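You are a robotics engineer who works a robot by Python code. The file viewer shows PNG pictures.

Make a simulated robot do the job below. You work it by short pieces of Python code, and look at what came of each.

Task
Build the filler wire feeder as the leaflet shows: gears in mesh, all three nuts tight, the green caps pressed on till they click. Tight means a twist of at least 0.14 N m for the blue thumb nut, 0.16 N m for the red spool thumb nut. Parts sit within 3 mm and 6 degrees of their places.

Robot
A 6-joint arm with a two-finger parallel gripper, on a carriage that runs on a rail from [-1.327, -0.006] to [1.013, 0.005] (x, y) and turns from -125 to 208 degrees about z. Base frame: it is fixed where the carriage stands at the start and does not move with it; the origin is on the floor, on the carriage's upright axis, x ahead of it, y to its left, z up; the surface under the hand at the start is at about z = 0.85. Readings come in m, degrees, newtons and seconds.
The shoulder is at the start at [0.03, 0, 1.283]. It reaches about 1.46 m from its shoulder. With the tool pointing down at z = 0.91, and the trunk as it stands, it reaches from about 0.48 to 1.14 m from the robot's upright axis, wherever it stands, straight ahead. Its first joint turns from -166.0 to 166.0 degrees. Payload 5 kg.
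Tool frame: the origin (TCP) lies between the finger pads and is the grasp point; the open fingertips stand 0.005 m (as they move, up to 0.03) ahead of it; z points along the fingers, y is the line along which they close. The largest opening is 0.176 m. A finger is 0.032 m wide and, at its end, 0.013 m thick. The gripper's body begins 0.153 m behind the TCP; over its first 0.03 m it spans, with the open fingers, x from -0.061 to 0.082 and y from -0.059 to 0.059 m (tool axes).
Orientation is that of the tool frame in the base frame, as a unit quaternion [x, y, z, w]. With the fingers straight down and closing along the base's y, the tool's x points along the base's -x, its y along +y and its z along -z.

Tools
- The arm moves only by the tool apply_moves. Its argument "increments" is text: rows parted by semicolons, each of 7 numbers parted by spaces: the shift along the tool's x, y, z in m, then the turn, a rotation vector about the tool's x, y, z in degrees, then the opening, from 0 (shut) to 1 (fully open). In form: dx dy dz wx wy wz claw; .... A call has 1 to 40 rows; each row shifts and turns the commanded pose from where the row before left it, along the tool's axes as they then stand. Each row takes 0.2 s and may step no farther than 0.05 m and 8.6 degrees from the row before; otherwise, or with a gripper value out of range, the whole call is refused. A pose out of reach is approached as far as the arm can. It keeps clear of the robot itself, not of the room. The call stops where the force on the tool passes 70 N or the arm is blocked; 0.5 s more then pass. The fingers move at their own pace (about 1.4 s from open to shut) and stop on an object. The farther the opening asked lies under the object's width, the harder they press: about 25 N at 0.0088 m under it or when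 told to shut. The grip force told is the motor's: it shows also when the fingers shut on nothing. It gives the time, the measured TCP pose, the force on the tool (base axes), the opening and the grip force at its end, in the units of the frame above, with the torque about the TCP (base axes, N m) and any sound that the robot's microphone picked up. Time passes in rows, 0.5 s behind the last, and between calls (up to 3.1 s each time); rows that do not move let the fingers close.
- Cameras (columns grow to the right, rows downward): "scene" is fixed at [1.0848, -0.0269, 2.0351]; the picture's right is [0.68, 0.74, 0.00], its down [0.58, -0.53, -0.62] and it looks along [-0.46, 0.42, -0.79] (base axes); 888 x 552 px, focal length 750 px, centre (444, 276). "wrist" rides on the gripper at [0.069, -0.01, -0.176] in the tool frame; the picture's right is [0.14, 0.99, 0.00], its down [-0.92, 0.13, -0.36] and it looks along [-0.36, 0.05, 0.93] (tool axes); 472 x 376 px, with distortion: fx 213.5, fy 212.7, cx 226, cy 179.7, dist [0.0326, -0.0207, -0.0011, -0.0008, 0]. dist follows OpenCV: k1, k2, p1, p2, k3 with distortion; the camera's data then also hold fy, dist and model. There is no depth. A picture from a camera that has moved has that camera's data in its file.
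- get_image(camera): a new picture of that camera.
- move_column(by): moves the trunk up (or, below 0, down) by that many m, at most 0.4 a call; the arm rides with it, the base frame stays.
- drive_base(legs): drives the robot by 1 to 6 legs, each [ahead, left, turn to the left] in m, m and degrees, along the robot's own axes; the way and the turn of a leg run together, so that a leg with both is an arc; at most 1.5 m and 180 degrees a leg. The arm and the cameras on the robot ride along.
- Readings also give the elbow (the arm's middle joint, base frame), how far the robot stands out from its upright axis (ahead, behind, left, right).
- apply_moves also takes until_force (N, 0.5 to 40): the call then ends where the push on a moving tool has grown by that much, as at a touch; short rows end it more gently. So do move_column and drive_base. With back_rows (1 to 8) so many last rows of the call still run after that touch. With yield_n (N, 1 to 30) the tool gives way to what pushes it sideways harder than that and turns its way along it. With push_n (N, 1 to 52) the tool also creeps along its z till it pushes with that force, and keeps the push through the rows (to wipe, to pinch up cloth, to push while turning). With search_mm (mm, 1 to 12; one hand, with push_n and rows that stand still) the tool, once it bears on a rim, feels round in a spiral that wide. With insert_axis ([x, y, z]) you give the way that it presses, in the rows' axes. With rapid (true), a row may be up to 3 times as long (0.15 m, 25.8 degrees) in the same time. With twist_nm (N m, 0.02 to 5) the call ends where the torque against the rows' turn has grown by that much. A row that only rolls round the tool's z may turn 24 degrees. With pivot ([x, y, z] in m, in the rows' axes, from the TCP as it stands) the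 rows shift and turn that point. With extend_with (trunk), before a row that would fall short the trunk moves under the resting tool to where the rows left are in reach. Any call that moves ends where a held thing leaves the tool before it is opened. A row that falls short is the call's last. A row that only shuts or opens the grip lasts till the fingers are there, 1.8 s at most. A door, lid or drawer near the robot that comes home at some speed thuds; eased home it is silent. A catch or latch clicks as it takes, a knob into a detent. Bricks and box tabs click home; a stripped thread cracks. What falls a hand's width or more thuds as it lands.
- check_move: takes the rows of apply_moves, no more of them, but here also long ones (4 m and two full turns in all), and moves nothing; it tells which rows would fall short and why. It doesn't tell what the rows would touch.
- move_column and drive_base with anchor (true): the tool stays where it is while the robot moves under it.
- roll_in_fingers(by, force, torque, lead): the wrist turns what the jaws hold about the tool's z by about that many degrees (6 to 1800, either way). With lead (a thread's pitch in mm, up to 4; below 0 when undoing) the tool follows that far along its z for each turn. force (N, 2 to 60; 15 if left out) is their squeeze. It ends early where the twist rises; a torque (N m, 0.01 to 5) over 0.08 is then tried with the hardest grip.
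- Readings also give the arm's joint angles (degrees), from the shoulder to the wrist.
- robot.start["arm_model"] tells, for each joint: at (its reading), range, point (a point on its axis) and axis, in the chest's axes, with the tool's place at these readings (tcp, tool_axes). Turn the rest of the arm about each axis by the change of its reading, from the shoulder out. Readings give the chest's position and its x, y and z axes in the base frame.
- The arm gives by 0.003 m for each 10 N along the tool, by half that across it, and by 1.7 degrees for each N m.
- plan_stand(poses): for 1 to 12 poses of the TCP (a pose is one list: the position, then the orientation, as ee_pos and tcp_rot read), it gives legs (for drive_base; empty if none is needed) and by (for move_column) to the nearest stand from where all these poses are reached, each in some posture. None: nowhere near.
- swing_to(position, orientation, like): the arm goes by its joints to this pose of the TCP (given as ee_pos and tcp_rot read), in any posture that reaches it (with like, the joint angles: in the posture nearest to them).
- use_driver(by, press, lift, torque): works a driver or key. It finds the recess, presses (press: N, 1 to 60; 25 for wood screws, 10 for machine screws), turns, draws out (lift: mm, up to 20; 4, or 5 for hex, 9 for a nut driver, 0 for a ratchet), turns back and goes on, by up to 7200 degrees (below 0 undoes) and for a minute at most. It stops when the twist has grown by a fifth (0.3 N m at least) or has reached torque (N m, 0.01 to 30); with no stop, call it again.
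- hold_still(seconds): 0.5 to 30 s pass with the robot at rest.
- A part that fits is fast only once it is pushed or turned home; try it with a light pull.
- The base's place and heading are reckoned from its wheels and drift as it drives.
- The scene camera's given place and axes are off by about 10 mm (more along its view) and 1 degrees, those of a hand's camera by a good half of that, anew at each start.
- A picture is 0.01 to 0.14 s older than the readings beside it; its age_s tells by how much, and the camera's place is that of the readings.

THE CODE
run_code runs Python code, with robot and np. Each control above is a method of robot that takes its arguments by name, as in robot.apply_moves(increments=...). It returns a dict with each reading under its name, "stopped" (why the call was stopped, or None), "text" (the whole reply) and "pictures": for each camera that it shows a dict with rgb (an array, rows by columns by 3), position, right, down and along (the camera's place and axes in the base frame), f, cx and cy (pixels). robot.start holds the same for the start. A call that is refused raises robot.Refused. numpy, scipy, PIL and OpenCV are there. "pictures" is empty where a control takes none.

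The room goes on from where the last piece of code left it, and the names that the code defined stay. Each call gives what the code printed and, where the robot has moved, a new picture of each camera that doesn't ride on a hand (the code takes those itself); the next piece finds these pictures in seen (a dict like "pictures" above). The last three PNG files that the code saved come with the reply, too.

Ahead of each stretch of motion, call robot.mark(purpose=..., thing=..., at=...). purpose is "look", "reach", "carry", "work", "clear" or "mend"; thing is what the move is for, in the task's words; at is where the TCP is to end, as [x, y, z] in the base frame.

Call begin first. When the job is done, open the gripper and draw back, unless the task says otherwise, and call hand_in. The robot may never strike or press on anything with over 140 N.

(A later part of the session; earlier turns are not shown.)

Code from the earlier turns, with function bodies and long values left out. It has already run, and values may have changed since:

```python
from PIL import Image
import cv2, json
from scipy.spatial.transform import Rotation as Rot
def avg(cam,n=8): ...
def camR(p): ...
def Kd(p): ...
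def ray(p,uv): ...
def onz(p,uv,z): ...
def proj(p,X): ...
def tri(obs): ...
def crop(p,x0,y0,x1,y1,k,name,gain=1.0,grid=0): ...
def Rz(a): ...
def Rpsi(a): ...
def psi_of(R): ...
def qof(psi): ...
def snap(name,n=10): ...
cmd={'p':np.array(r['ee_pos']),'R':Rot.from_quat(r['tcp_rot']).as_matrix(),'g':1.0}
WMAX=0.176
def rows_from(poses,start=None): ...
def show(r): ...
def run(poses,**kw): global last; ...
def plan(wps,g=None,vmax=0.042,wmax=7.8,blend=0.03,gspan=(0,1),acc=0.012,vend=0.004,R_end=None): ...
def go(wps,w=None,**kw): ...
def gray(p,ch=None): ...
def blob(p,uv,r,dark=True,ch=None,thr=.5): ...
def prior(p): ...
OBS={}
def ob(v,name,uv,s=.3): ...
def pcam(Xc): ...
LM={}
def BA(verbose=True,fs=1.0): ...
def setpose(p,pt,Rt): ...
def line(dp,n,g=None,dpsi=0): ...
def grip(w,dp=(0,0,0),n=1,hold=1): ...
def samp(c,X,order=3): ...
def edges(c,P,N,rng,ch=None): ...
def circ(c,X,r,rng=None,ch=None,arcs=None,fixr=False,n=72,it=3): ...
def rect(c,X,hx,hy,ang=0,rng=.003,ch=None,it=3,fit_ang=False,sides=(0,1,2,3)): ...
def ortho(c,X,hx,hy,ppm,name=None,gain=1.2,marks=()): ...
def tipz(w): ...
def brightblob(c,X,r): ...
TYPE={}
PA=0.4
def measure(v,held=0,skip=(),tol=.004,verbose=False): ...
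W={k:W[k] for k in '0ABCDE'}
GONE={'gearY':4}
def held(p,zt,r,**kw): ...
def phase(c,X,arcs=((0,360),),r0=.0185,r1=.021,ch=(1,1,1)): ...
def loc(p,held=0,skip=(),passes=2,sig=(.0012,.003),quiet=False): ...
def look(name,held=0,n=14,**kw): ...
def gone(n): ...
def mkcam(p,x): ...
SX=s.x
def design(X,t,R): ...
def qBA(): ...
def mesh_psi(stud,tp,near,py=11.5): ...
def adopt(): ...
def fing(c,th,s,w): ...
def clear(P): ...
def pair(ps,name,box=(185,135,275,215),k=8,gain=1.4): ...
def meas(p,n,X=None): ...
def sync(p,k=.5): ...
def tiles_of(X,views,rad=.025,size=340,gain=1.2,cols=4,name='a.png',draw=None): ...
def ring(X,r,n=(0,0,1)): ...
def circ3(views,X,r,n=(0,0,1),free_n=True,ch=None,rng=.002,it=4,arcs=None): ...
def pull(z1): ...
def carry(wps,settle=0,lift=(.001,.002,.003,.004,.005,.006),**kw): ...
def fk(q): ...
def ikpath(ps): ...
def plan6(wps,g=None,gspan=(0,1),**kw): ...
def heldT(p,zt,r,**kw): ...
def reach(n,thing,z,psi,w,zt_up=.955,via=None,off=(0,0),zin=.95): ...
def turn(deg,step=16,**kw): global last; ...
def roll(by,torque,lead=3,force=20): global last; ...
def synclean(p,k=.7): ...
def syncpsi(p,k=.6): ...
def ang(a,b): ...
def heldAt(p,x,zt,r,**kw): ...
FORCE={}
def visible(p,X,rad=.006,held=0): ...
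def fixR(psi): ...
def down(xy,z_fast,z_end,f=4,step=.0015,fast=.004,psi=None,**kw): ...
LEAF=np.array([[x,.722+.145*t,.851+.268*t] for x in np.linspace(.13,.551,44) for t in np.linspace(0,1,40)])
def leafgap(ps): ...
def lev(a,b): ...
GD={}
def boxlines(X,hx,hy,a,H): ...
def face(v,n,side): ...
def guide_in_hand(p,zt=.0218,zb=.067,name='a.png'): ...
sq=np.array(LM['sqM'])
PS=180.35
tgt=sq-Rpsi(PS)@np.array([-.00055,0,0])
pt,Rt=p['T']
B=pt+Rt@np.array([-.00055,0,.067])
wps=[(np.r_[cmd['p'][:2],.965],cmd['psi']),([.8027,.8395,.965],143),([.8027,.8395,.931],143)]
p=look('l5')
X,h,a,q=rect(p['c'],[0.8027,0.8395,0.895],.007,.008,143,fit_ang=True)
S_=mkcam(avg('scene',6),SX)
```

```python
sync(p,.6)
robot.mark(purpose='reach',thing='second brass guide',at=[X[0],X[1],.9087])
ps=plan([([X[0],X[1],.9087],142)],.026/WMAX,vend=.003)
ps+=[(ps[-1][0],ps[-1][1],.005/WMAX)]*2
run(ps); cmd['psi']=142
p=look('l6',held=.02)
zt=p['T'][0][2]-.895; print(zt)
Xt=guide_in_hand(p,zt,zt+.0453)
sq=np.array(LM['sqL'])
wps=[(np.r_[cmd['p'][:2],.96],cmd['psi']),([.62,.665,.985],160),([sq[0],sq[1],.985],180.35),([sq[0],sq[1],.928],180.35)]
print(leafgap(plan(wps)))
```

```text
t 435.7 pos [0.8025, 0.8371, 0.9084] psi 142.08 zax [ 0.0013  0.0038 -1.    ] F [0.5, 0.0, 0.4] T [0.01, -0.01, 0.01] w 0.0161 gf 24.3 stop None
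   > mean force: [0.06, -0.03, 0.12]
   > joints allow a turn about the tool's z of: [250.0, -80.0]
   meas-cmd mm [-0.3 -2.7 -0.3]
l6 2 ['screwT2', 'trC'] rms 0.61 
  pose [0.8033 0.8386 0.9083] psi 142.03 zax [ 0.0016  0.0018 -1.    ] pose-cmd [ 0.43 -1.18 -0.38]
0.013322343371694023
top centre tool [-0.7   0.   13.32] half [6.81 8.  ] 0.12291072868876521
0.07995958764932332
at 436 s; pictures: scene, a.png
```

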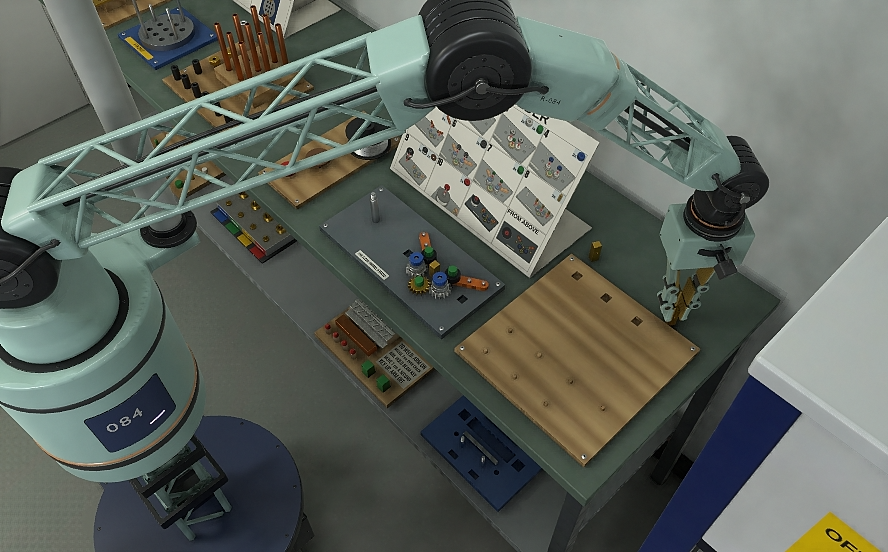

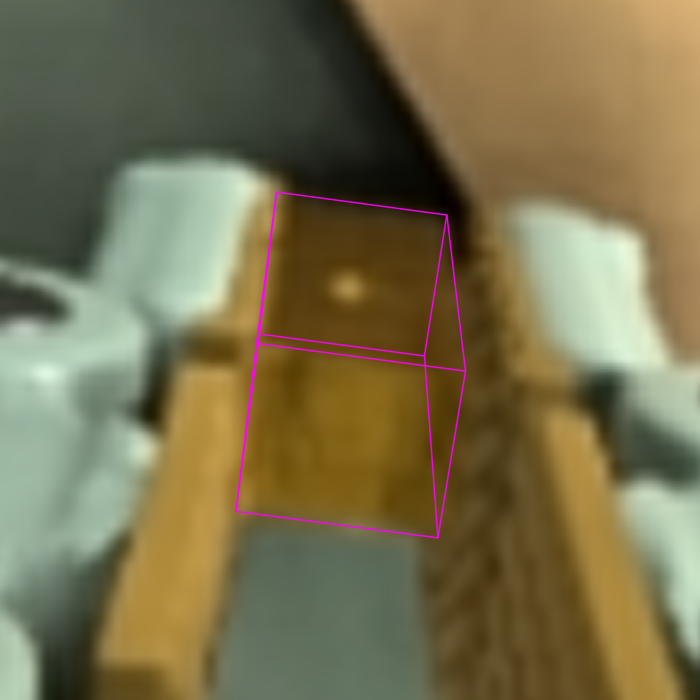

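```python
zb=zt+.0453
tgt=sq-Rpsi(PS)@np.array([Xt[0],0,0])
wps=[(np.r_[cmd['p'][:2],.975],cmd['psi']),([tgt[0],tgt[1],.985],PS),([tgt[0],tgt[1],.8697+zb],PS)]
g=leafgap(plan(wps)); print(g); assert g>.025
syncpsi(p)
robot.mark(purpose='carry',thing='second brass guide',at=[tgt[0],tgt[1],.8555+zb])
carry(wps)
p=look('l7',held=.02)
Xt2=guide_in_hand(p,zt,zb,name='b.png')
pt,Rt=p['T']; B=pt+Rt@np.array([Xt[0],0,zb]); print('bottom',B,'to socket',np.round((sq-B)*1000,2))
tiles_of(np.r_[sq[:2],.875],['l7'],rad=.04,size=900,gain=1.7,cols=1,draw=boxlines(np.r_[sq[:2],.8657],.0073,.0083,PA,0)[:1])
```

```text
0.03424583177995303
t 442.4 pos [0.3481, 0.5807, 0.9273] psi 179.89 zax [ 0.004 -0.004 -1.   ] F [-0.1, -1.3, -0.5] T [0.02, 0.03, 0.0] w 0.0161 gf 24.8 stop None
   > joints allow a turn about the tool's z of: [270.0, -70.0]
   meas-cmd mm [-0.9 -0.9 -1. ]
l7 2 ['sqM', 'labA'] rms 0.62 
  pose [0.35   0.5804 0.9266] psi 179.97 zax [ 0.0029 -0.0028 -1.    ] pose-cmd [ 0.98 -1.14 -1.74]
top centre tool [-1.2   0.   13.32] half [6.47 8.  ] 0.08863229009570535
bottom [0.3495 0.5803 0.868 ] to socket [-1.16  1.3  -2.35]
at 442 s; pictures: scene, b.png, a.png
```

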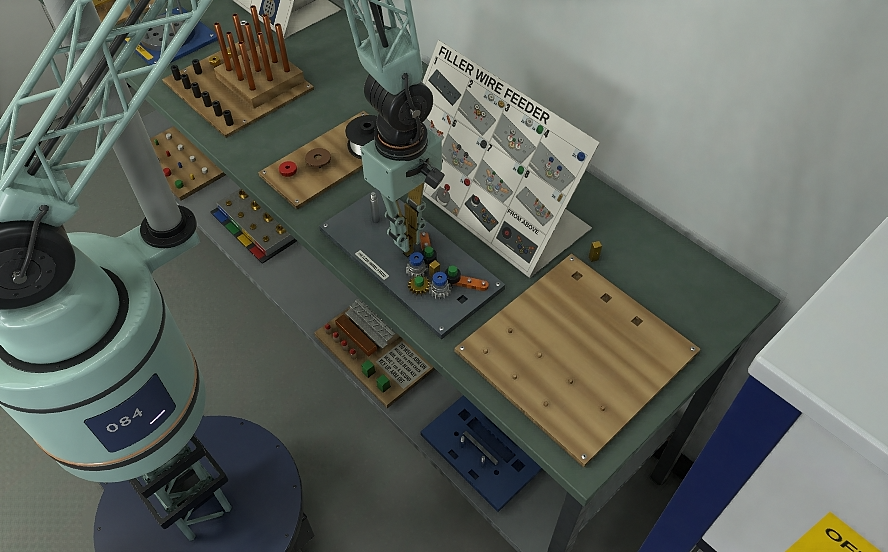

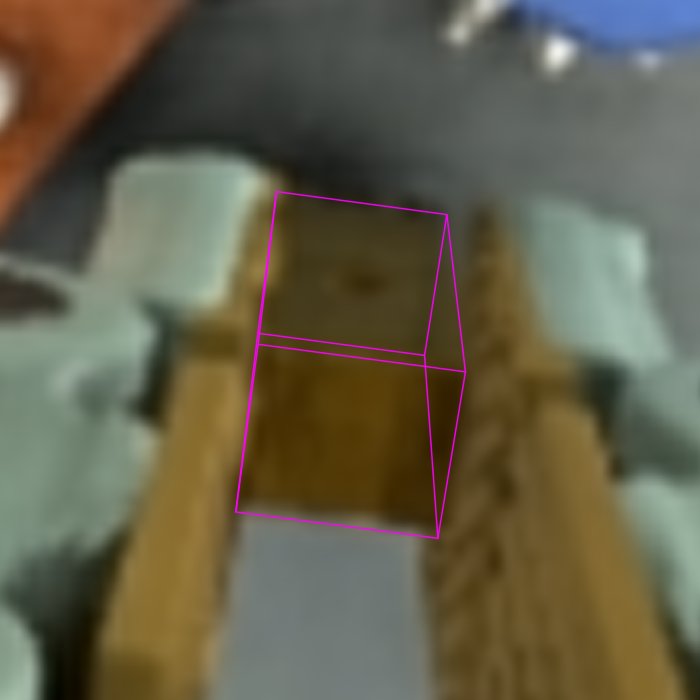

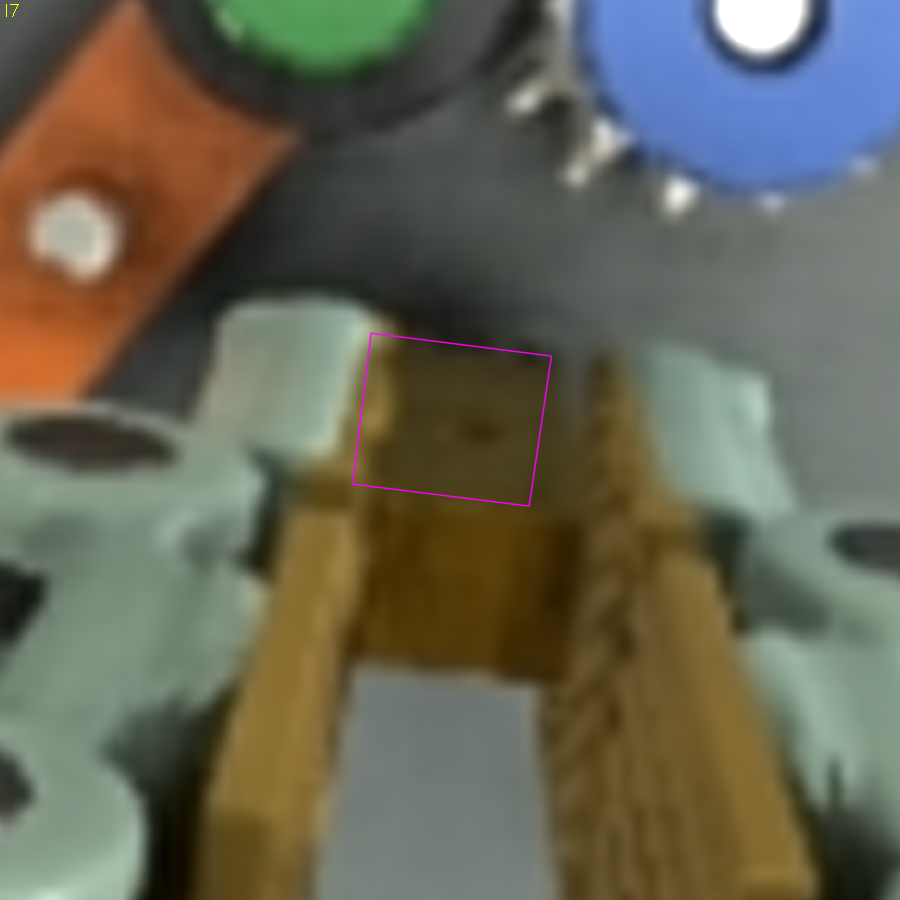

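```python
print(TYPE); print(GONE)
a=np.clip(p['rgb']*1.2,0,255).astype(np.uint8); a=cv2.resize(a,None,fx=3,fy=3,interpolation=cv2.INTER_CUBIC)
for n in LM:
    if n in GONE: continue
    u=proj(p['c'],LM[n])
    if 0<u[0]<472 and 0<u[1]<376:
        q=tuple(((u+.5)*3).astype(int)); cv2.circle(a,q,3,(255,0,255),1); cv2.putText(a,n,(q[0]+5,q[1]),0,.45,(255,255,0),1)
Image.fromarray(a).save('a.png')
```

```text
{'sqL': ('sq', 0.0073), 'sqM': ('sq', 0.0073), 'sqR': ('sq', 0.0073), 'sqT1': ('sq', 0.008), 'sqT2': ('sq', 0.008), 'sqT3': ('sq', 0.008), 'screwT1': ('screw', 0.0042), 'screwT2': ('screw', 0.0042), 'screwT3': ('screw', 0.0042), 'screwT4': ('screw', 0.0042), 'screwP1': ('screw', 0.0042), 'screwP2': ('screw', 0.0042), 'gearW1': ('hole', 0.005), 'gearW2': ('hole', 0.005), 'gearY': ('hole', 0.005), 'L1a': ('hole', 0.0042), 'L1b': ('hole', 0.0042), 'L2a': ('hole', 0.0042), 'L2b': ('hole', 0.0042), 'blue1': ('hole', 0.004), 'blue2': ('hole', 0.004), 'blk1': ('hole', 0.005), 'blk2': ('hole', 0.005), 'roll2': ('hole', 0.005), 'trB': ('corner', 270), 'trC': ('corner', 0), 'trD': ('corner', 90), 'plC': ('corner', 0), 'plD': ('corner', 270), 'labA': ('lab', 1), 'labB': ('lab', -1), 'screwP3': ('screw', 0.0042), 'screwP4': ('screw', 0.0042)}
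{'gearY': 4, 'gearW1': 10, 'gearW2': 20, 'roll2': 34, 'blue1': 45, 'blue2': 52, 'L1a': 61, 'L1b': 61, 'L2a': 66, 'L2b': 66, 'blk1': 71, 'blk2': 76}
at 442 s; pictures: a.png
```

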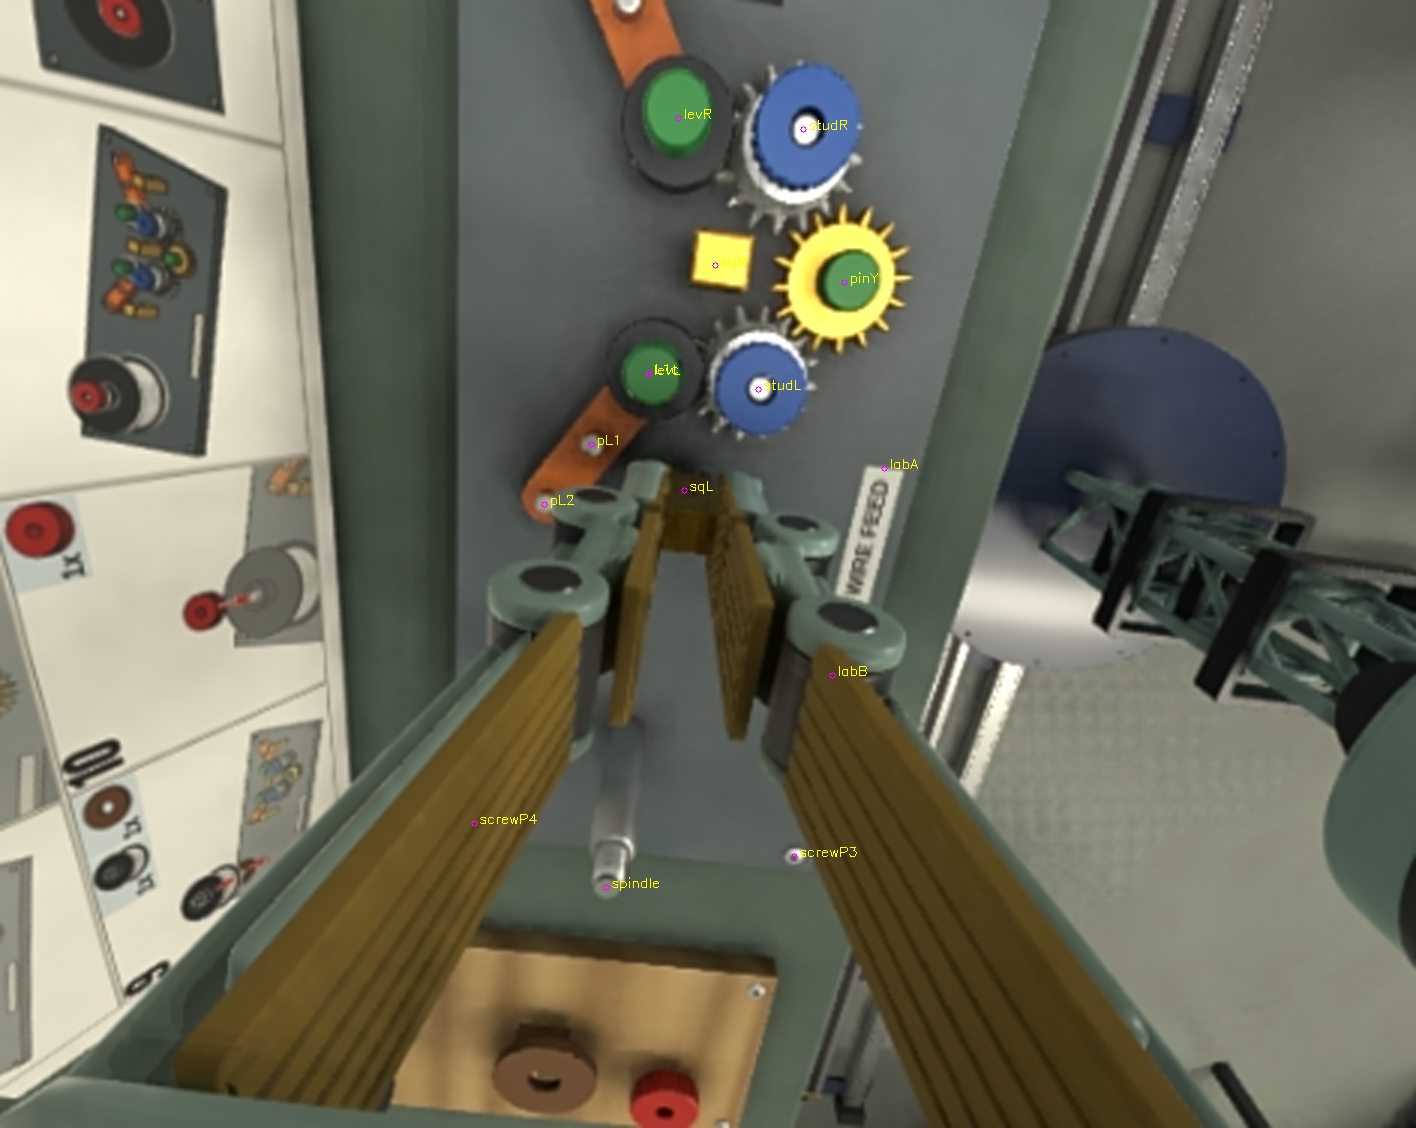

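```python
print(FORCE)
for n,r in [('studL',.003),('studR',.003),('pL1',.003),('pR1',.003),('pL2',.003),('screwP3',.0042)]:
    Y_,r_,q=circ(p['c'],LM[n],r,rng=.0015); print(n,np.round((Y_-LM[n])*1000,2),round(r_*1000,2),round(q,3))
print(rect(p['c'],np.r_[LM['sqM'][:2],.9008],.007,.008,PA))
```

```text
{'f2': ['labA', 'labB', 'sqR', 'screwP1', 'screwT3', 'sqT1', 'sqT2', 'blk1'], 'f3': ['labA', 'labB', 'sqR', 'screwP1', 'screwT3', 'sqT1', 'sqT2', 'blk1'], 'f4': ['labA', 'labB', 'sqR', 'screwP1', 'screwT3', 'sqT1', 'sqT2', 'blk1'], 'g1': ['screwT2'], 'i0': [], 'i1': ['trB']}
studL [ 0.21 -0.56  0.  ] 3.11 0.026
studR [-0.08 -0.77  0.  ] 3.07 0.042
pL1 [-0.32 -0.21  0.  ] 3.51 0.096
pR1 [ 0.74 -0.71  0.  ] 3.21 0.038
pL2 [ 0.21 -0.08  0.  ] 3.14 0.208
screwP3 [0.01 0.15 0.  ] 4.36 0.089
(array([0.4268, 0.5813, 0.9008]), array([0.0061, 0.0074]), np.float64(0.4), 0.06829778762648217)
at 442 s; pictures: none, as the robot has not moved
```

```python
GONE['sqM']=list(W).index('l2')
TYPE.update(studL=('tip',.0031),studR=('tip',.0031),pL1=('tip',.0032),pR1=('tip',.0032),pR2=('tip',.0032),pL2=('tip',.0032))
FORCE['l7']=['studL','studR','pL1','screwP3','labA']
p=loc(W['l7'],.02,skip=('pL2','pR1'))
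pt,Rt=p['T']; B=pt+Rt@np.array([Xt[0],0,zb]); print('bottom',B,'to socket',np.round((sq-B)*1000,2))
for n in FORCE['l7']:
    if ('l7',n) in OBS: print(n,np.round(OBS[('l7',n)][0]-proj(p['c'],LM[n]),2))
```

```text
l7 5 ['labA', 'screwP3', 'studL', 'studR', 'pL1'] rms 0.65 
  pose [0.35  0.581 0.927] psi -179.98 zax [ 0.0028 -0.0038 -1.    ] pose-cmd [ 0.99 -0.62 -1.33]
bottom [0.3495 0.5807 0.8684] to socket [-1.15  0.83 -2.76]
studL [ 0.13 -0.15]
studR [0.21 0.02]
pL1 [-0.58  0.72]
screwP3 [ 0.24 -0.05]
labA [-0.07 -0.03]
at 442 s; pictures: none, as the robot has not moved
```

```python
sync(p,.55); syncpsi(p,.6)
cmd['p'][2]=min(cmd['p'][2],.9275)
down(tgt,.9265,.9255,f=5,step=.001,psi=PS)
FORCE['l8']=FORCE['l7']
p=look('l8',held=.02,skip=('pL2','pR1'))
pt,Rt=p['T']; B=pt+Rt@np.array([Xt[0],0,zb]); print('bottom',B,'to socket',np.round((sq-B)*1000,2))
```

```text
t 443.2 pos [0.3478, 0.5816, 0.9257] psi -179.43 zax [ 0.002 -0.008 -1.   ] F [-0.1, 0.2, 0.0] T [-0.02, -0.01, 0.01] w 0.0161 gf 24.7 stop None
   > joints allow a turn about the tool's z of: [270.0, -70.0]
   meas-cmd mm [-1.2  0.   0.2]
l8 5 ['labA', 'screwP3', 'studL', 'studR', 'pL1'] rms 0.32 
  pose [0.3486 0.5815 0.9251] psi -179.52 zax [ 0.002 -0.005 -1.   ] pose-cmd [-0.43 -0.06 -0.41]
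bottom [0.348  0.5812 0.8665] to socket [ 0.32  0.35 -0.85]
at 443 s; pictures: scene
```

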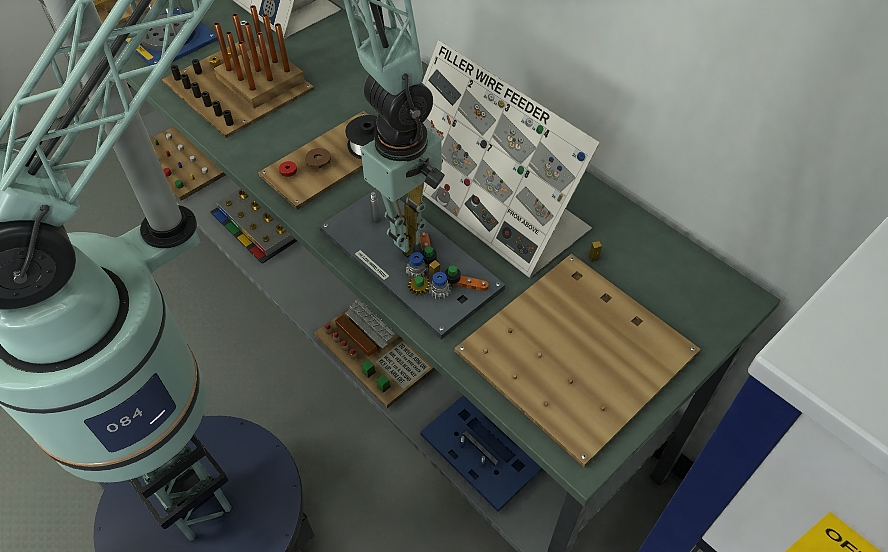

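```python
cmd['p'][:2]-=.7*(sq-B)[:2]
down(tgt,.9245,.911,f=6,step=.0013)
FORCE['l9']=FORCE['l7']
p=look('l9',held=.02,skip=('pL2','pR1'))
pt,Rt=p['T']; B=pt+Rt@np.array([Xt[0],0,zb]); print('bottom',B,'to socket',np.round((sq-B)*1000,2))
guide_in_hand(p,zt,zb)
```

```text
t 446.2 pos [0.3476, 0.5812, 0.9133] psi -179.54 zax [ 0.002  0.004 -1.   ] F [0.4, -0.5, 0.5] T [-0.06, 0.02, 0.0] w 0.0161 gf 24.7 stop stopped in row 12: the force on the tool changed by as much as was asked; the commanded pose now lies on the row's line, as far along as the tool got
   > joints allow a turn about the tool's z of: [270.0, -70.0]
   > stopped in row 12: the force on the tool changed by as much as was asked; the commanded pose now lies on the row's line, as far along as the tool got
   meas-cmd mm [-1.4 -0.4  2.3]
   stop z 0.9133 0.9126
l9 5 ['labA', 'screwP3', 'studL', 'studR', 'pL1'] rms 0.62 
  pose [0.3488 0.5818 0.9131] psi -179.59 zax [ 0.0018  0.0026 -1.    ] pose-cmd [-0.24  0.27  0.1 ]
bottom [0.3482 0.582  0.8545] to socket [ 0.14 -0.42 11.16]
top centre tool [-0.67  0.   13.32] half [6.99 8.  ] 0.0862935295472025
at 446 s; pictures: scene, a.png
```

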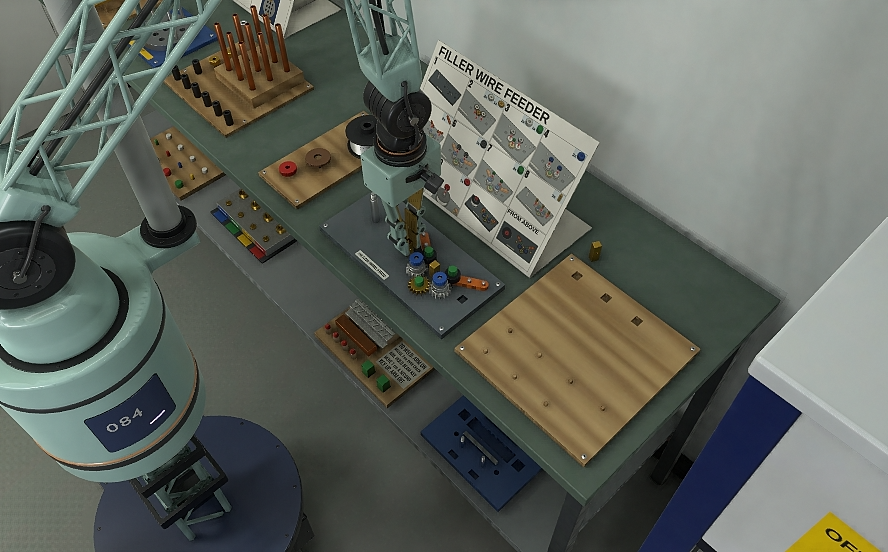

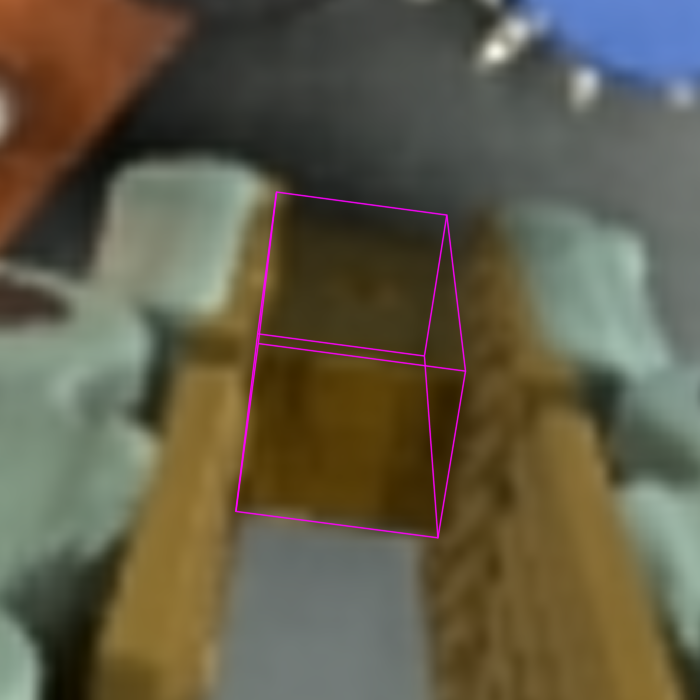

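```python
GONE['sqL']=list(W).index('l7')
Ry=lambda a:Rot.from_euler('y',a,degrees=True).as_matrix()
def planL(wps,g=None,lean=(0,0),span=(0,1),**kw):
    """like plan, with a lean about the tool's own y that changes over span"""
    save=cmd['R'].copy(); E=Rot.from_matrix((Rpsi(cmd['psi'])@Ry(-lean[0])).T@save).as_rotvec(); cmd['R']=Rpsi(cmd['psi'])
    ps=plan(wps,g,**kw); cmd['R']=save; out=[]
    for k,(q,R_,gg) in enumerate(ps):
        f=(k+1)/len(ps); s=np.clip((f-span[0])/(span[1]-span[0]),0,1); s=s*s*(3-2*s)*.5+s*.5
        out.append((q,R_@Ry(-(lean[0]+(lean[1]-lean[0])*s))@Rot.from_rotvec(E*(1-f)).as_matrix(),gg))
    return out
G2=GD['g2'][0]
print(LEAF.min(0),LEAF.max(0))
for lam in (10,15,20,25):
    R_=Rpsi(154.2)@Ry(-lam); grip_pt=np.r_[G2[:2],.895-.008]; tcp=grip_pt-R_@[0,0,.023]
    print(lam,tcp,[round(leafgap([(tcp+[0,0,dz],R_,.032/WMAX)]),4) for dz in (0,.02,.04,.06,.08)], 'tip corners z',[(tcp+R_@[s*.016,0,.0317])[2].round(4) for s in (-1,1)])
tiles_of(G2-[0,0,.02],[S_],rad=.12,size=800,cols=1,name='a.png',draw=boxlines(G2,.007,.008,154.2,.0453))
```

```text
[0.13  0.722 0.851] [0.551 0.867 1.119]
10 [0.6075 0.8511 0.9097] [np.float64(0.0083), np.float64(0.0124), np.float64(0.017), np.float64(0.0221), np.float64(0.0228)] tip corners z [np.float64(0.8812), np.float64(0.8757)]
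15 [0.6093 0.8503 0.9092] [np.float64(0.0239), np.float64(0.0284), np.float64(0.0327), np.float64(0.029), np.float64(0.0253)] tip corners z [np.float64(0.8827), np.float64(0.8745)]
20 [0.611  0.8495 0.9086] [np.float64(0.0397), np.float64(0.0405), np.float64(0.036), np.float64(0.0315), np.float64(0.027)] tip corners z [np.float64(0.8843), np.float64(0.8734)]
25 [0.6127 0.8486 0.9078] [np.float64(0.0488), np.float64(0.0437), np.float64(0.0385), np.float64(0.0335), np.float64(0.0283)] tip corners z [np.float64(0.8859), np.float64(0.8724)]
at 446 s; pictures: a.png
```

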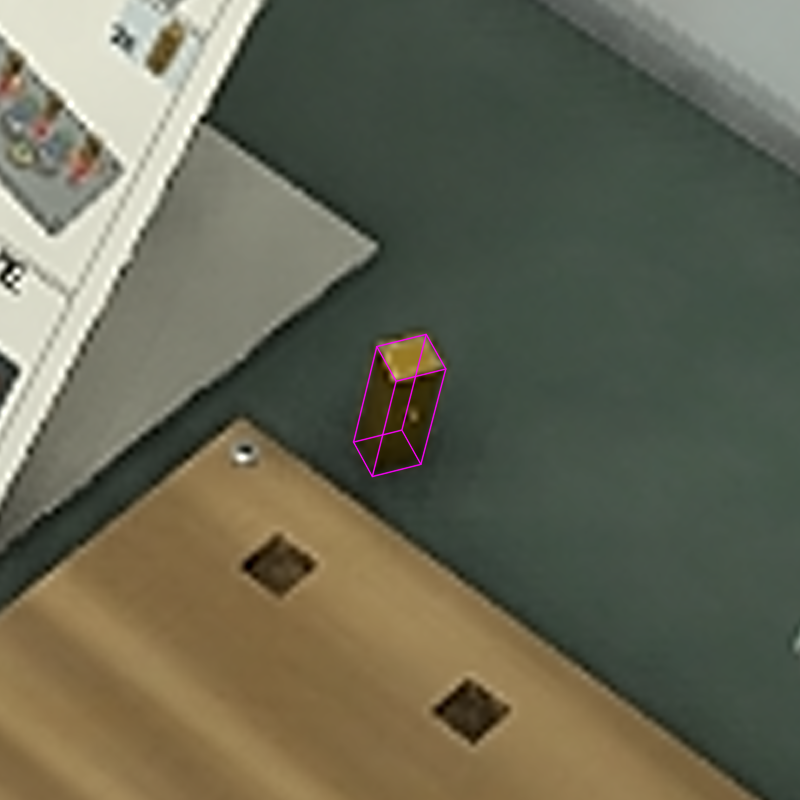

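```python
LAM=18; RG=Rpsi(154.2)@Ry(-LAM)
def tcp_for(top,R_,eng=.016): return np.array(top)-[0,0,eng]-R_@[0,0,.0317]
tcpG=tcp_for(np.r_[G2[:2],.895],RG); za=RG[:,2]; print(tcpG,za)
sync(p,.5)
g_save=cmd['g']; cmd['g']=.024/WMAX
wps=[(np.r_[cmd['p'][:2],.965],cmd['psi']),([.64,.70,.968],163),(tcpG-za*.062,154.2),(tcpG-za*.022,154.2)]
psA=planL(wps,.032/WMAX,lean=(0,LAM),span=(.22,.68),blend=.04,vend=.003,gspan=(.3,.7))
cmd['g']=g_save
print(len(psA),leafgap(psA)); Q=ikpath(psA); print(np.round(Q[::2],0))
print(robot.check_move(increments=rows_from(psA))['text'])
print(np.round([min((q+R_@[s*.016,0,.0317])[2] for s in(-1,1)) for q,R_,g in psA],3)); print(np.round([q for q,R_,g in psA],3))
```

```text
[0.6128 0.8486 0.9091] [-0.2782  0.1345 -0.9511]
17 0.0367082121709202
[[ -79.   44.    0.  128.    0.    7. -101.]
 [ -78.   41.    0.  127.    0.   12. -102.]
 [ -71.   42.   -0.  121.    7.   18. -110.]
 [ -64.   45.   -0.  113.   16.   26. -122.]
 [ -58.   48.   -0.  103.   22.   35. -127.]
 [ -55.   52.   -0.   92.   24.   43. -126.]
 [ -57.   56.   -0.   83.   25.   47. -117.]
 [ -59.   59.    0.   79.   25.   47. -113.]
 [ -59.   60.    0.   79.   25.   46. -113.]]
every row is in reach
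[0.89  0.909 0.93  0.934 0.934 0.933 0.933 0.933 0.933 0.933 0.933 0.933 0.933 0.926 0.909 0.898 0.895]
[[0.349 0.582 0.922]
 [0.349 0.582 0.94 ]
 [0.363 0.587 0.961]
 [0.396 0.601 0.965]
 [0.433 0.616 0.966]
 [0.47  0.631 0.966]
 [0.507 0.646 0.967]
 [0.544 0.661 0.967]
 [0.581 0.676 0.967]
 [0.618 0.693 0.968]
 [0.637 0.727 0.968]
 [0.635 0.766 0.968]
 [0.632 0.806 0.968]
 [0.629 0.835 0.961]
 [0.623 0.844 0.944]
 [0.62  0.845 0.933]
 [0.619 0.846 0.93 ]]
at 446 s; pictures: scene
```

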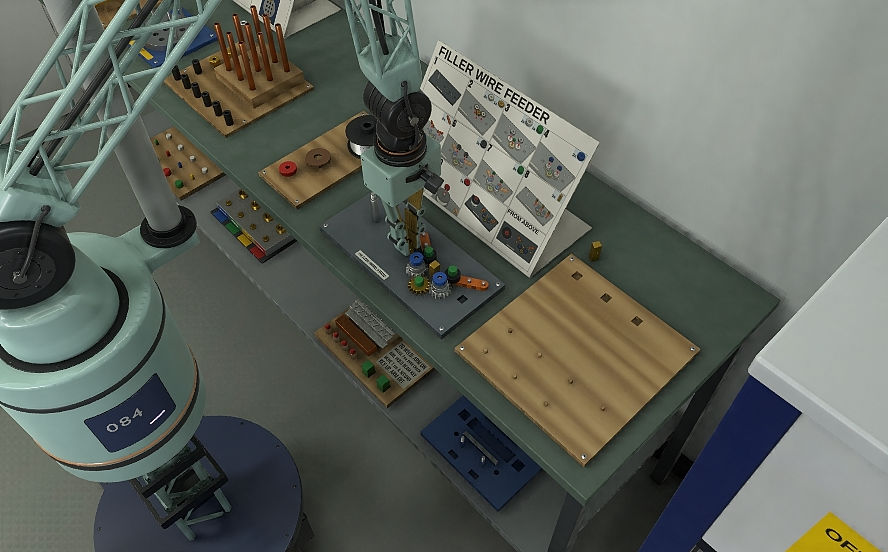

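```python
robot.mark(purpose='clear',thing='second brass guide',at=[cmd['p'][0],cmd['p'][1],.965])
grip(0.024,hold=1)
robot.mark(purpose='reach',thing='third brass guide',at=list(tcpG))
run(psA); cmd['psi']=154.2
p=look('m0')
X,h,a,q=rect(p['c'],np.r_[G2[:2],.895],.007,.008,154.2,fit_ang=True); print(X,h,a,q)
print('in tool',np.round(p['T'][1].T@(X-p['T'][0])*1000,2), 'planned',np.round(RG.T@(np.r_[G2[:2],.895]-cmd['p'])*1000,2))
tiles_of(X-[0,0,.02],['m0'],rad=.03,size=700,gain=1.6,cols=1,draw=boxlines(X,.007,.008,a,.0453))
crop(p,0,0,472,376,2,'b.png',1.2)
```

```text
t 446.7 pos [0.3477, 0.5815, 0.9133] psi -179.43 zax [ 0.002  0.    -1.   ] F [0.7, 0.3, 0.6] T [0.0, 0.04, 0.0] w 0.0243 gf 0.0 stop None
   > mean force: [-0.09, -0.19, 0.2]
   > joints allow a turn about the tool's z of: [270.0, -70.0]
   meas-cmd mm [-1.2 -0.2  0.3]
t 450.4 pos [0.6167, 0.8452, 0.9304] psi 154.61 zax [-0.2786  0.1295 -0.9516] F [0.2, 0.3, -0.9] T [0.0, -0.03, -0.01] w 0.032 gf 0.1 stop None
   > joints allow a turn about the tool's z of: [280.0, -60.0]
   meas-cmd mm [-2.2 -0.5  0.3]
m0 7 ['sqT1', 'sqT2', 'screwP2', 'plC', 'pL1', 'pR2', 'pL2'] rms 0.89 
  pose [0.617  0.8455 0.9305] psi 154.55 zax [-0.2774  0.131  -0.9518] pose-cmd [-1.9  -0.13  0.46]
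[0.6038 0.853  0.895 ] [0.007  0.0079] 153.23966553055294 0.12404058653716056
in tool [-3.51 -1.1  38.46] planned [-4.94 -0.   38.48]
at 450 s; pictures: scene, a.png, b.png
```

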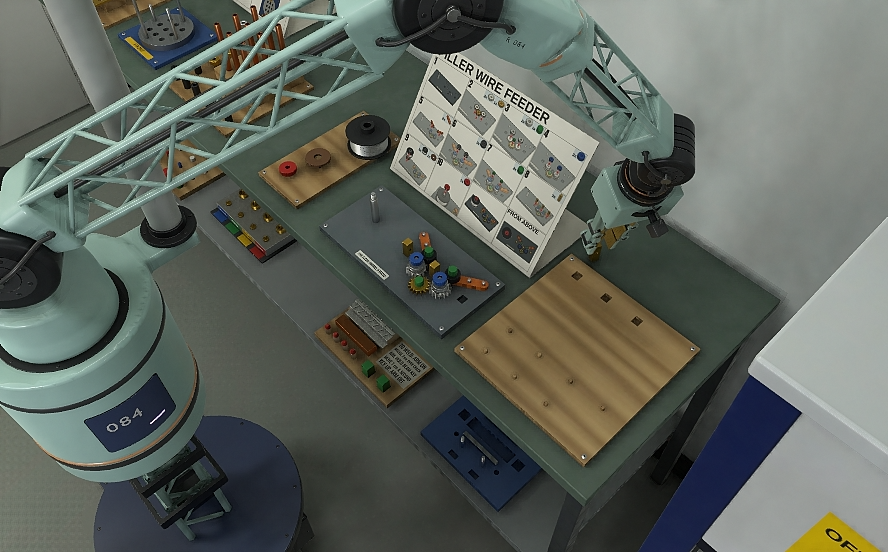

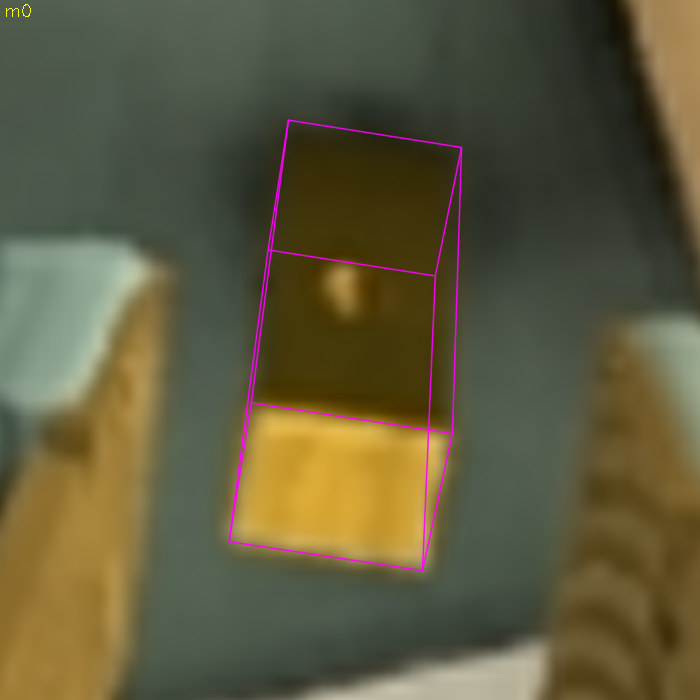

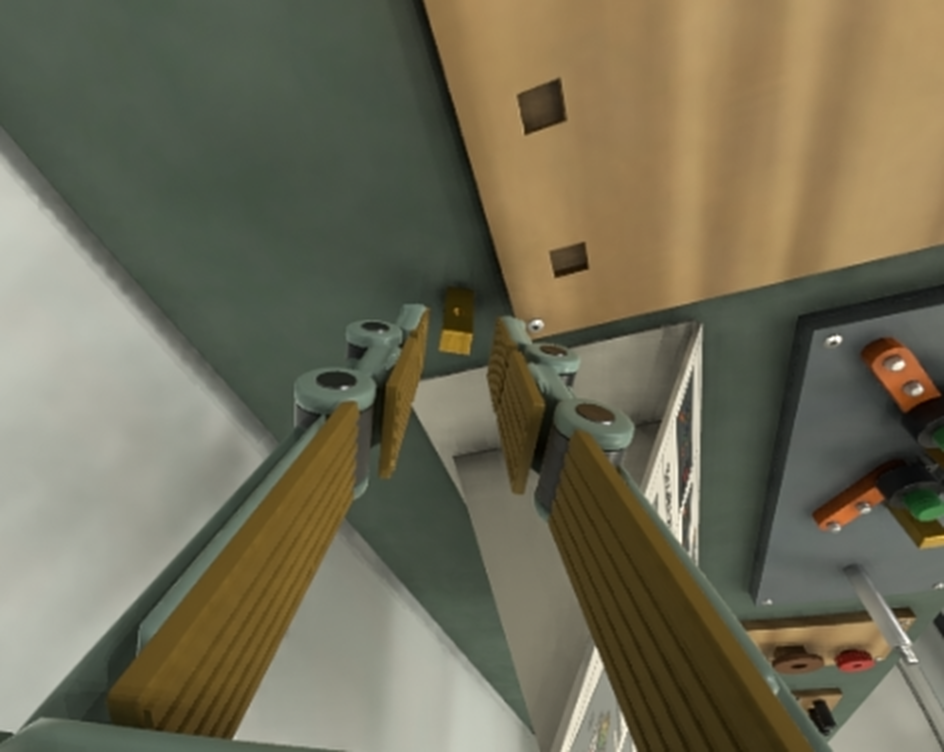

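```python
sync(p,.6)
RG=Rpsi(153.6)@Ry(-LAM); tcpG=tcp_for(X,RG)
robot.mark(purpose='reach',thing='third brass guide',at=list(tcpG))
ps=planL([(tcpG,153.6)],.026/WMAX,lean=(LAM,LAM),vend=.003)
ps+=[(ps[-1][0],ps[-1][1],.005/WMAX)]*2
run(ps); cmd['psi']=153.6
FORCE['m1']=['screwT4']
p=look('m1',held=.02,skip=('pL1','pL2','pR1','pR2','studL','studR'))
X2,h,a,q=rect(p['c'],X,.007,.008,153.6,rng=.002,sides=(0,2)); print(X2,h,a,q)
pt,Rt=p['T']; TOP=Rt.T@(X2-pt); print('top in tool',TOP*1000); TOP[1]=0
UP=Rt.T@np.array([0,0,1.]); print(UP); UP[1]=0; UP/=np.linalg.norm(UP); BOT=TOP-UP*.0453; print(BOT*1000)
tiles_of(X2-[0,0,.02],['m1'],rad=.03,size=700,gain=1.6,cols=1,draw=boxlines(pt+Rt@TOP,.007,.008,psi_of(Rt),.0453))
```

```text
t 451.9 pos [0.6102, 0.8497, 0.91] psi 153.65 zax [-0.2752  0.1334 -0.9521] F [-0.1, -0.2, -0.6] T [0.01, -0.01, -0.01] w 0.016 gf 24.9 stop None
   > mean force: [-0.36, -0.29, 0.08]
   > joints allow a turn about the tool's z of: [280.0, -60.0]
   meas-cmd mm [-2.3  1.1  0.9]
m1 5 ['sqT1', 'sqT2', 'screwT4', 'screwP2', 'plC'] rms 0.89 
  pose [0.6118 0.8499 0.9101] psi 153.67 zax [-0.2753  0.1357 -0.9517] pose-cmd [-0.79  1.27  1.  ]
[0.6032 0.8533 0.895 ] [0.0069 0.008 ] 153.6 0.0963728293678589
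top in tool [-4.1082  0.7704 17.2378]
[-0.307   0.0005 -0.9517]
[ 9.7967  0.     60.3509]
at 452 s; pictures: scene, a.png
```

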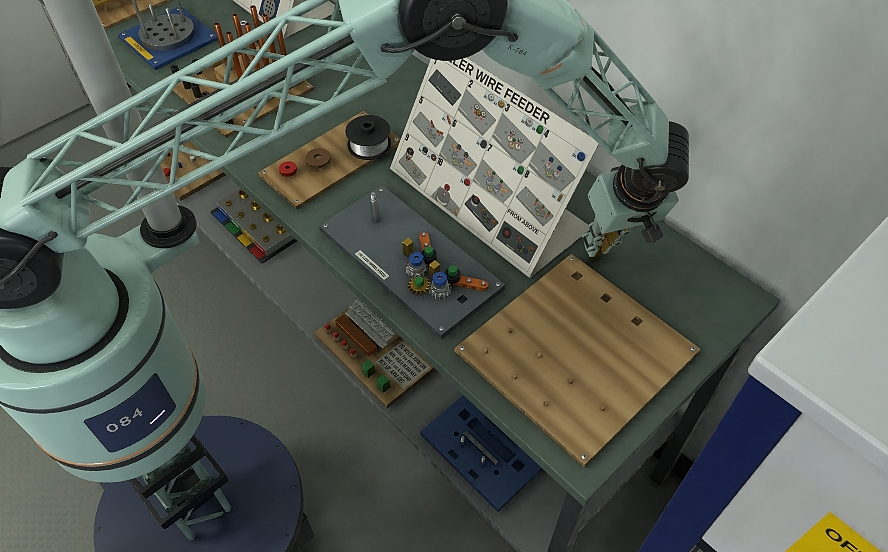

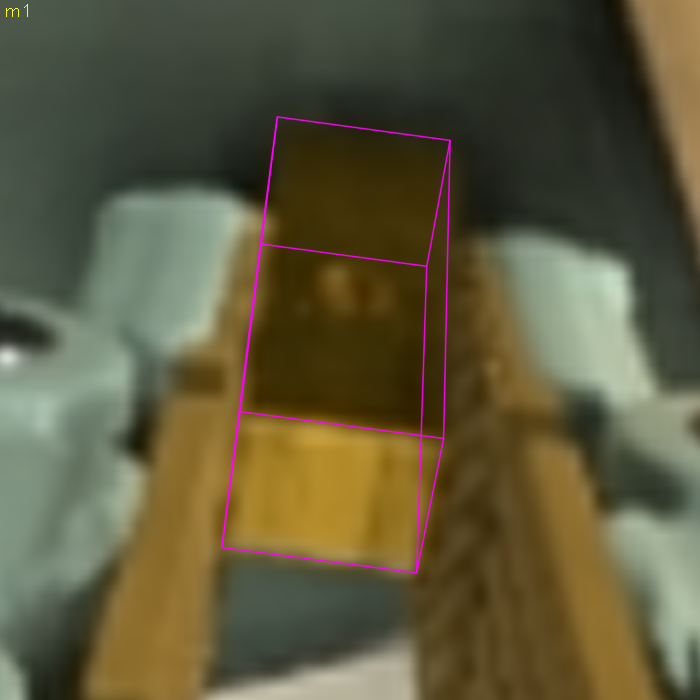

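```python
sq=np.array(LM['sqR']); LAMh=np.degrees(np.arctan2(-UP[0],-UP[2])); print(LAMh)
RP=Rpsi(PS)@Ry(-LAMh); print(RP@UP)
def tcp_bot(z): return np.r_[sq[:2],z]-RP@BOT
p0=cmd['p'].copy(); R_=cmd['R'].copy()
pre=[(p0+[0,0,s],R_,cmd['g']) for s in np.cumsum((.001,.002,.003,.004,.005,.006))]
cmd['p']=pre[-1][0]
ps=pre+planL([([.622,.84,.96],153.6),([.618,.69,.96],166),(tcp_bot(.9),PS),(tcp_bot(.8697),PS)],lean=(LAM,LAMh),blend=.03,vmax=.03,wmax=6.5,acc=.008,vend=.002)
cmd['p']=p0
g=leafgap(ps); print(len(ps),g); print(np.round(ikpath(ps)[::4],0)); assert g>.022
robot.mark(purpose='carry',thing='third brass guide',at=list(tcp_bot(.8555)))
r=run(ps); cmd['psi']=PS
assert not r['stopped']
p=look('m2',held=.02,skip=('sqR','pL1','pL2','pR1','pR2','studL','studR'))
pt,Rt=p['T']; B=pt+Rt@BOT; print('bottom',B,'to socket',np.round((sq-B)*1000,2))
tiles_of(B+[0,0,.02],['m2'],rad=.035,size=800,gain=1.6,cols=1,draw=boxlines(pt+Rt@TOP,.007,.008,psi_of(Rt),.0453)+boxlines(np.r_[sq[:2],.8657],.0073,.0083,PA,0)[:1])
crop(p,0,0,472,376,2,'b.png',1.2)
```

```text
17.875649503088663
[-0. -0.  1.]
22 0.03345306733590946
[[ -60.   61.    0.   79.   26.   44. -113.]
 [ -60.   60.   -0.   79.   26.   45. -113.]
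 [ -59.   57.    0.   81.   25.   46. -114.]
 [ -55.   52.    0.   95.   26.   42. -130.]
 [ -56.   47.    0.  109.   27.   36. -144.]
 [ -57.   48.    0.  115.   30.   31. -151.]]
t 456.7 pos [0.5133, 0.583, 0.9308] psi -179.56 zax [-0.3024 -0.0052 -0.9532] F [0.1, 0.2, -0.9] T [0.02, 0.0, 0.0] w 0.016 gf 24.2 stop None
   > joints allow a turn about the tool's z of: [320.0, -20.0]
   meas-cmd mm [-0.2  0.5  0.7]
m2 5 ['screwT3', 'screwP1', 'screwP2', 'plC', 'plD'] rms 0.40 
  pose [0.5137 0.5837 0.9307] psi -179.52 zax [-0.3037 -0.004  -0.9528] pose-cmd [0.21 1.27 0.57]
bottom [0.5047 0.5836 0.8702] to socket [-0.42 -1.16 -4.63]
at 457 s; pictures: scene, a.png, b.png
```

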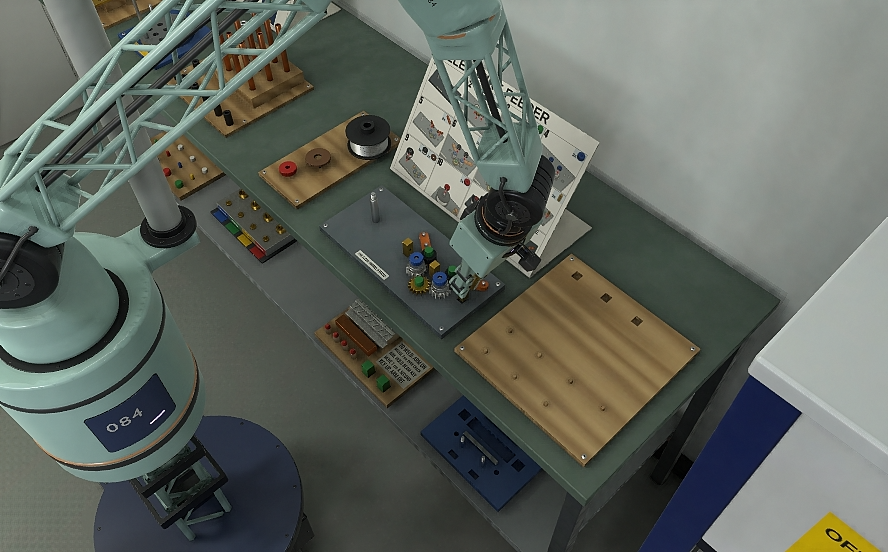

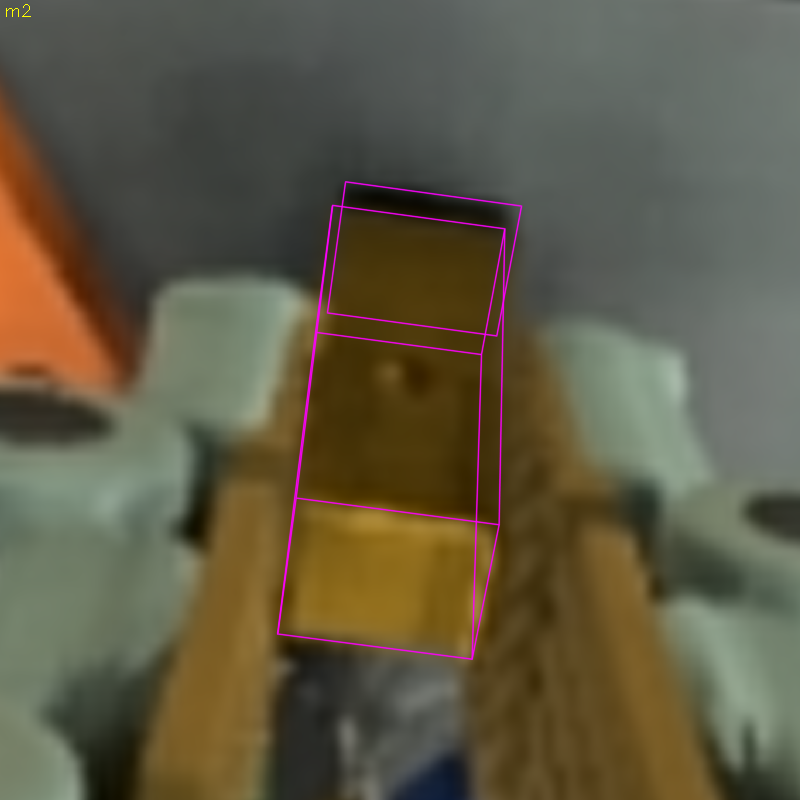

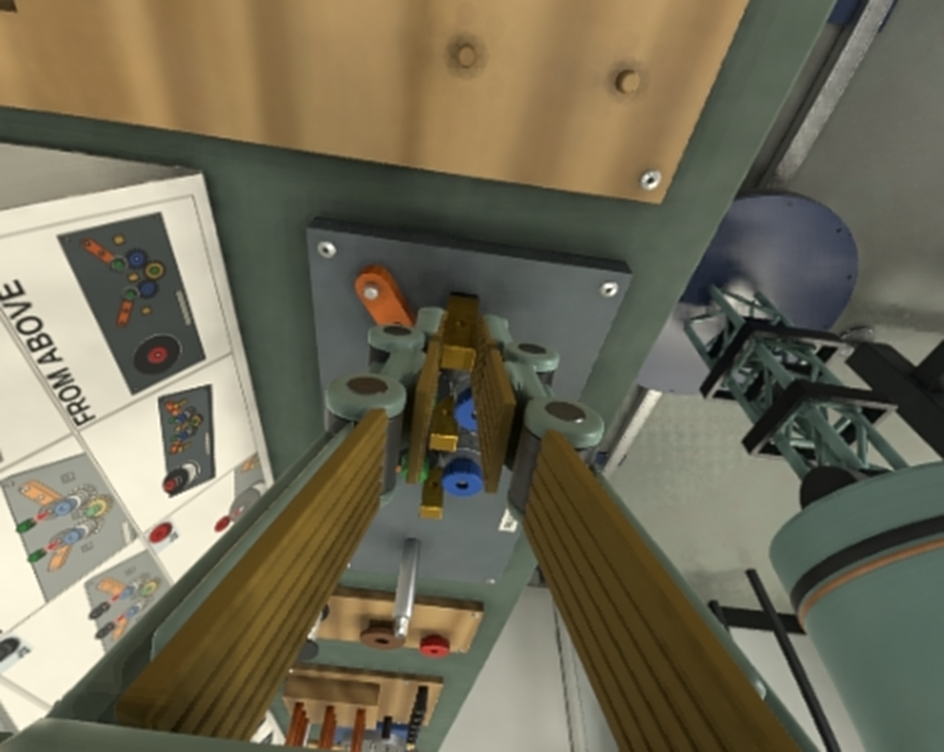

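```python
t2=tcp_bot(.8668)
cmd['p'][:2]-=np.array([.2,.55])*(sq-B)[:2]
down(t2,t2[2]+.0015,t2[2]-.0003,f=5)
p=look('m3',held=.02,skip=('sqR','pL1','pL2','pR1','pR2','studL','studR'))
pt,Rt=p['T']; B=pt+Rt@BOT; print('bottom',B,'to socket',np.round((sq-B)*1000,2))
tiles_of(B+[0,0,.01],['m3'],rad=.025,size=800,gain=1.8,cols=1)
```

```text
t 457.7 pos [0.5143, 0.5832, 0.927] psi -179.58 zax [-0.3024 -0.0072 -0.9531] F [-0.2, 0.5, -0.6] T [-0.03, 0.01, -0.01] w 0.016 gf 24.4 stop None
   > joints allow a turn about the tool's z of: [320.0, -20.0]
   meas-cmd mm [0.8 0.7 0.1]
m3 5 ['screwT3', 'screwP1', 'screwP2', 'plC', 'plD'] rms 0.31 
  pose [0.515  0.5827 0.9267] psi -179.53 zax [-0.3045 -0.0048 -0.9525] pose-cmd [ 1.47  0.22 -0.22]
bottom [0.5059 0.5825 0.8663] to socket [-1.62 -0.06 -0.65]
at 458 s; pictures: scene, a.png
```

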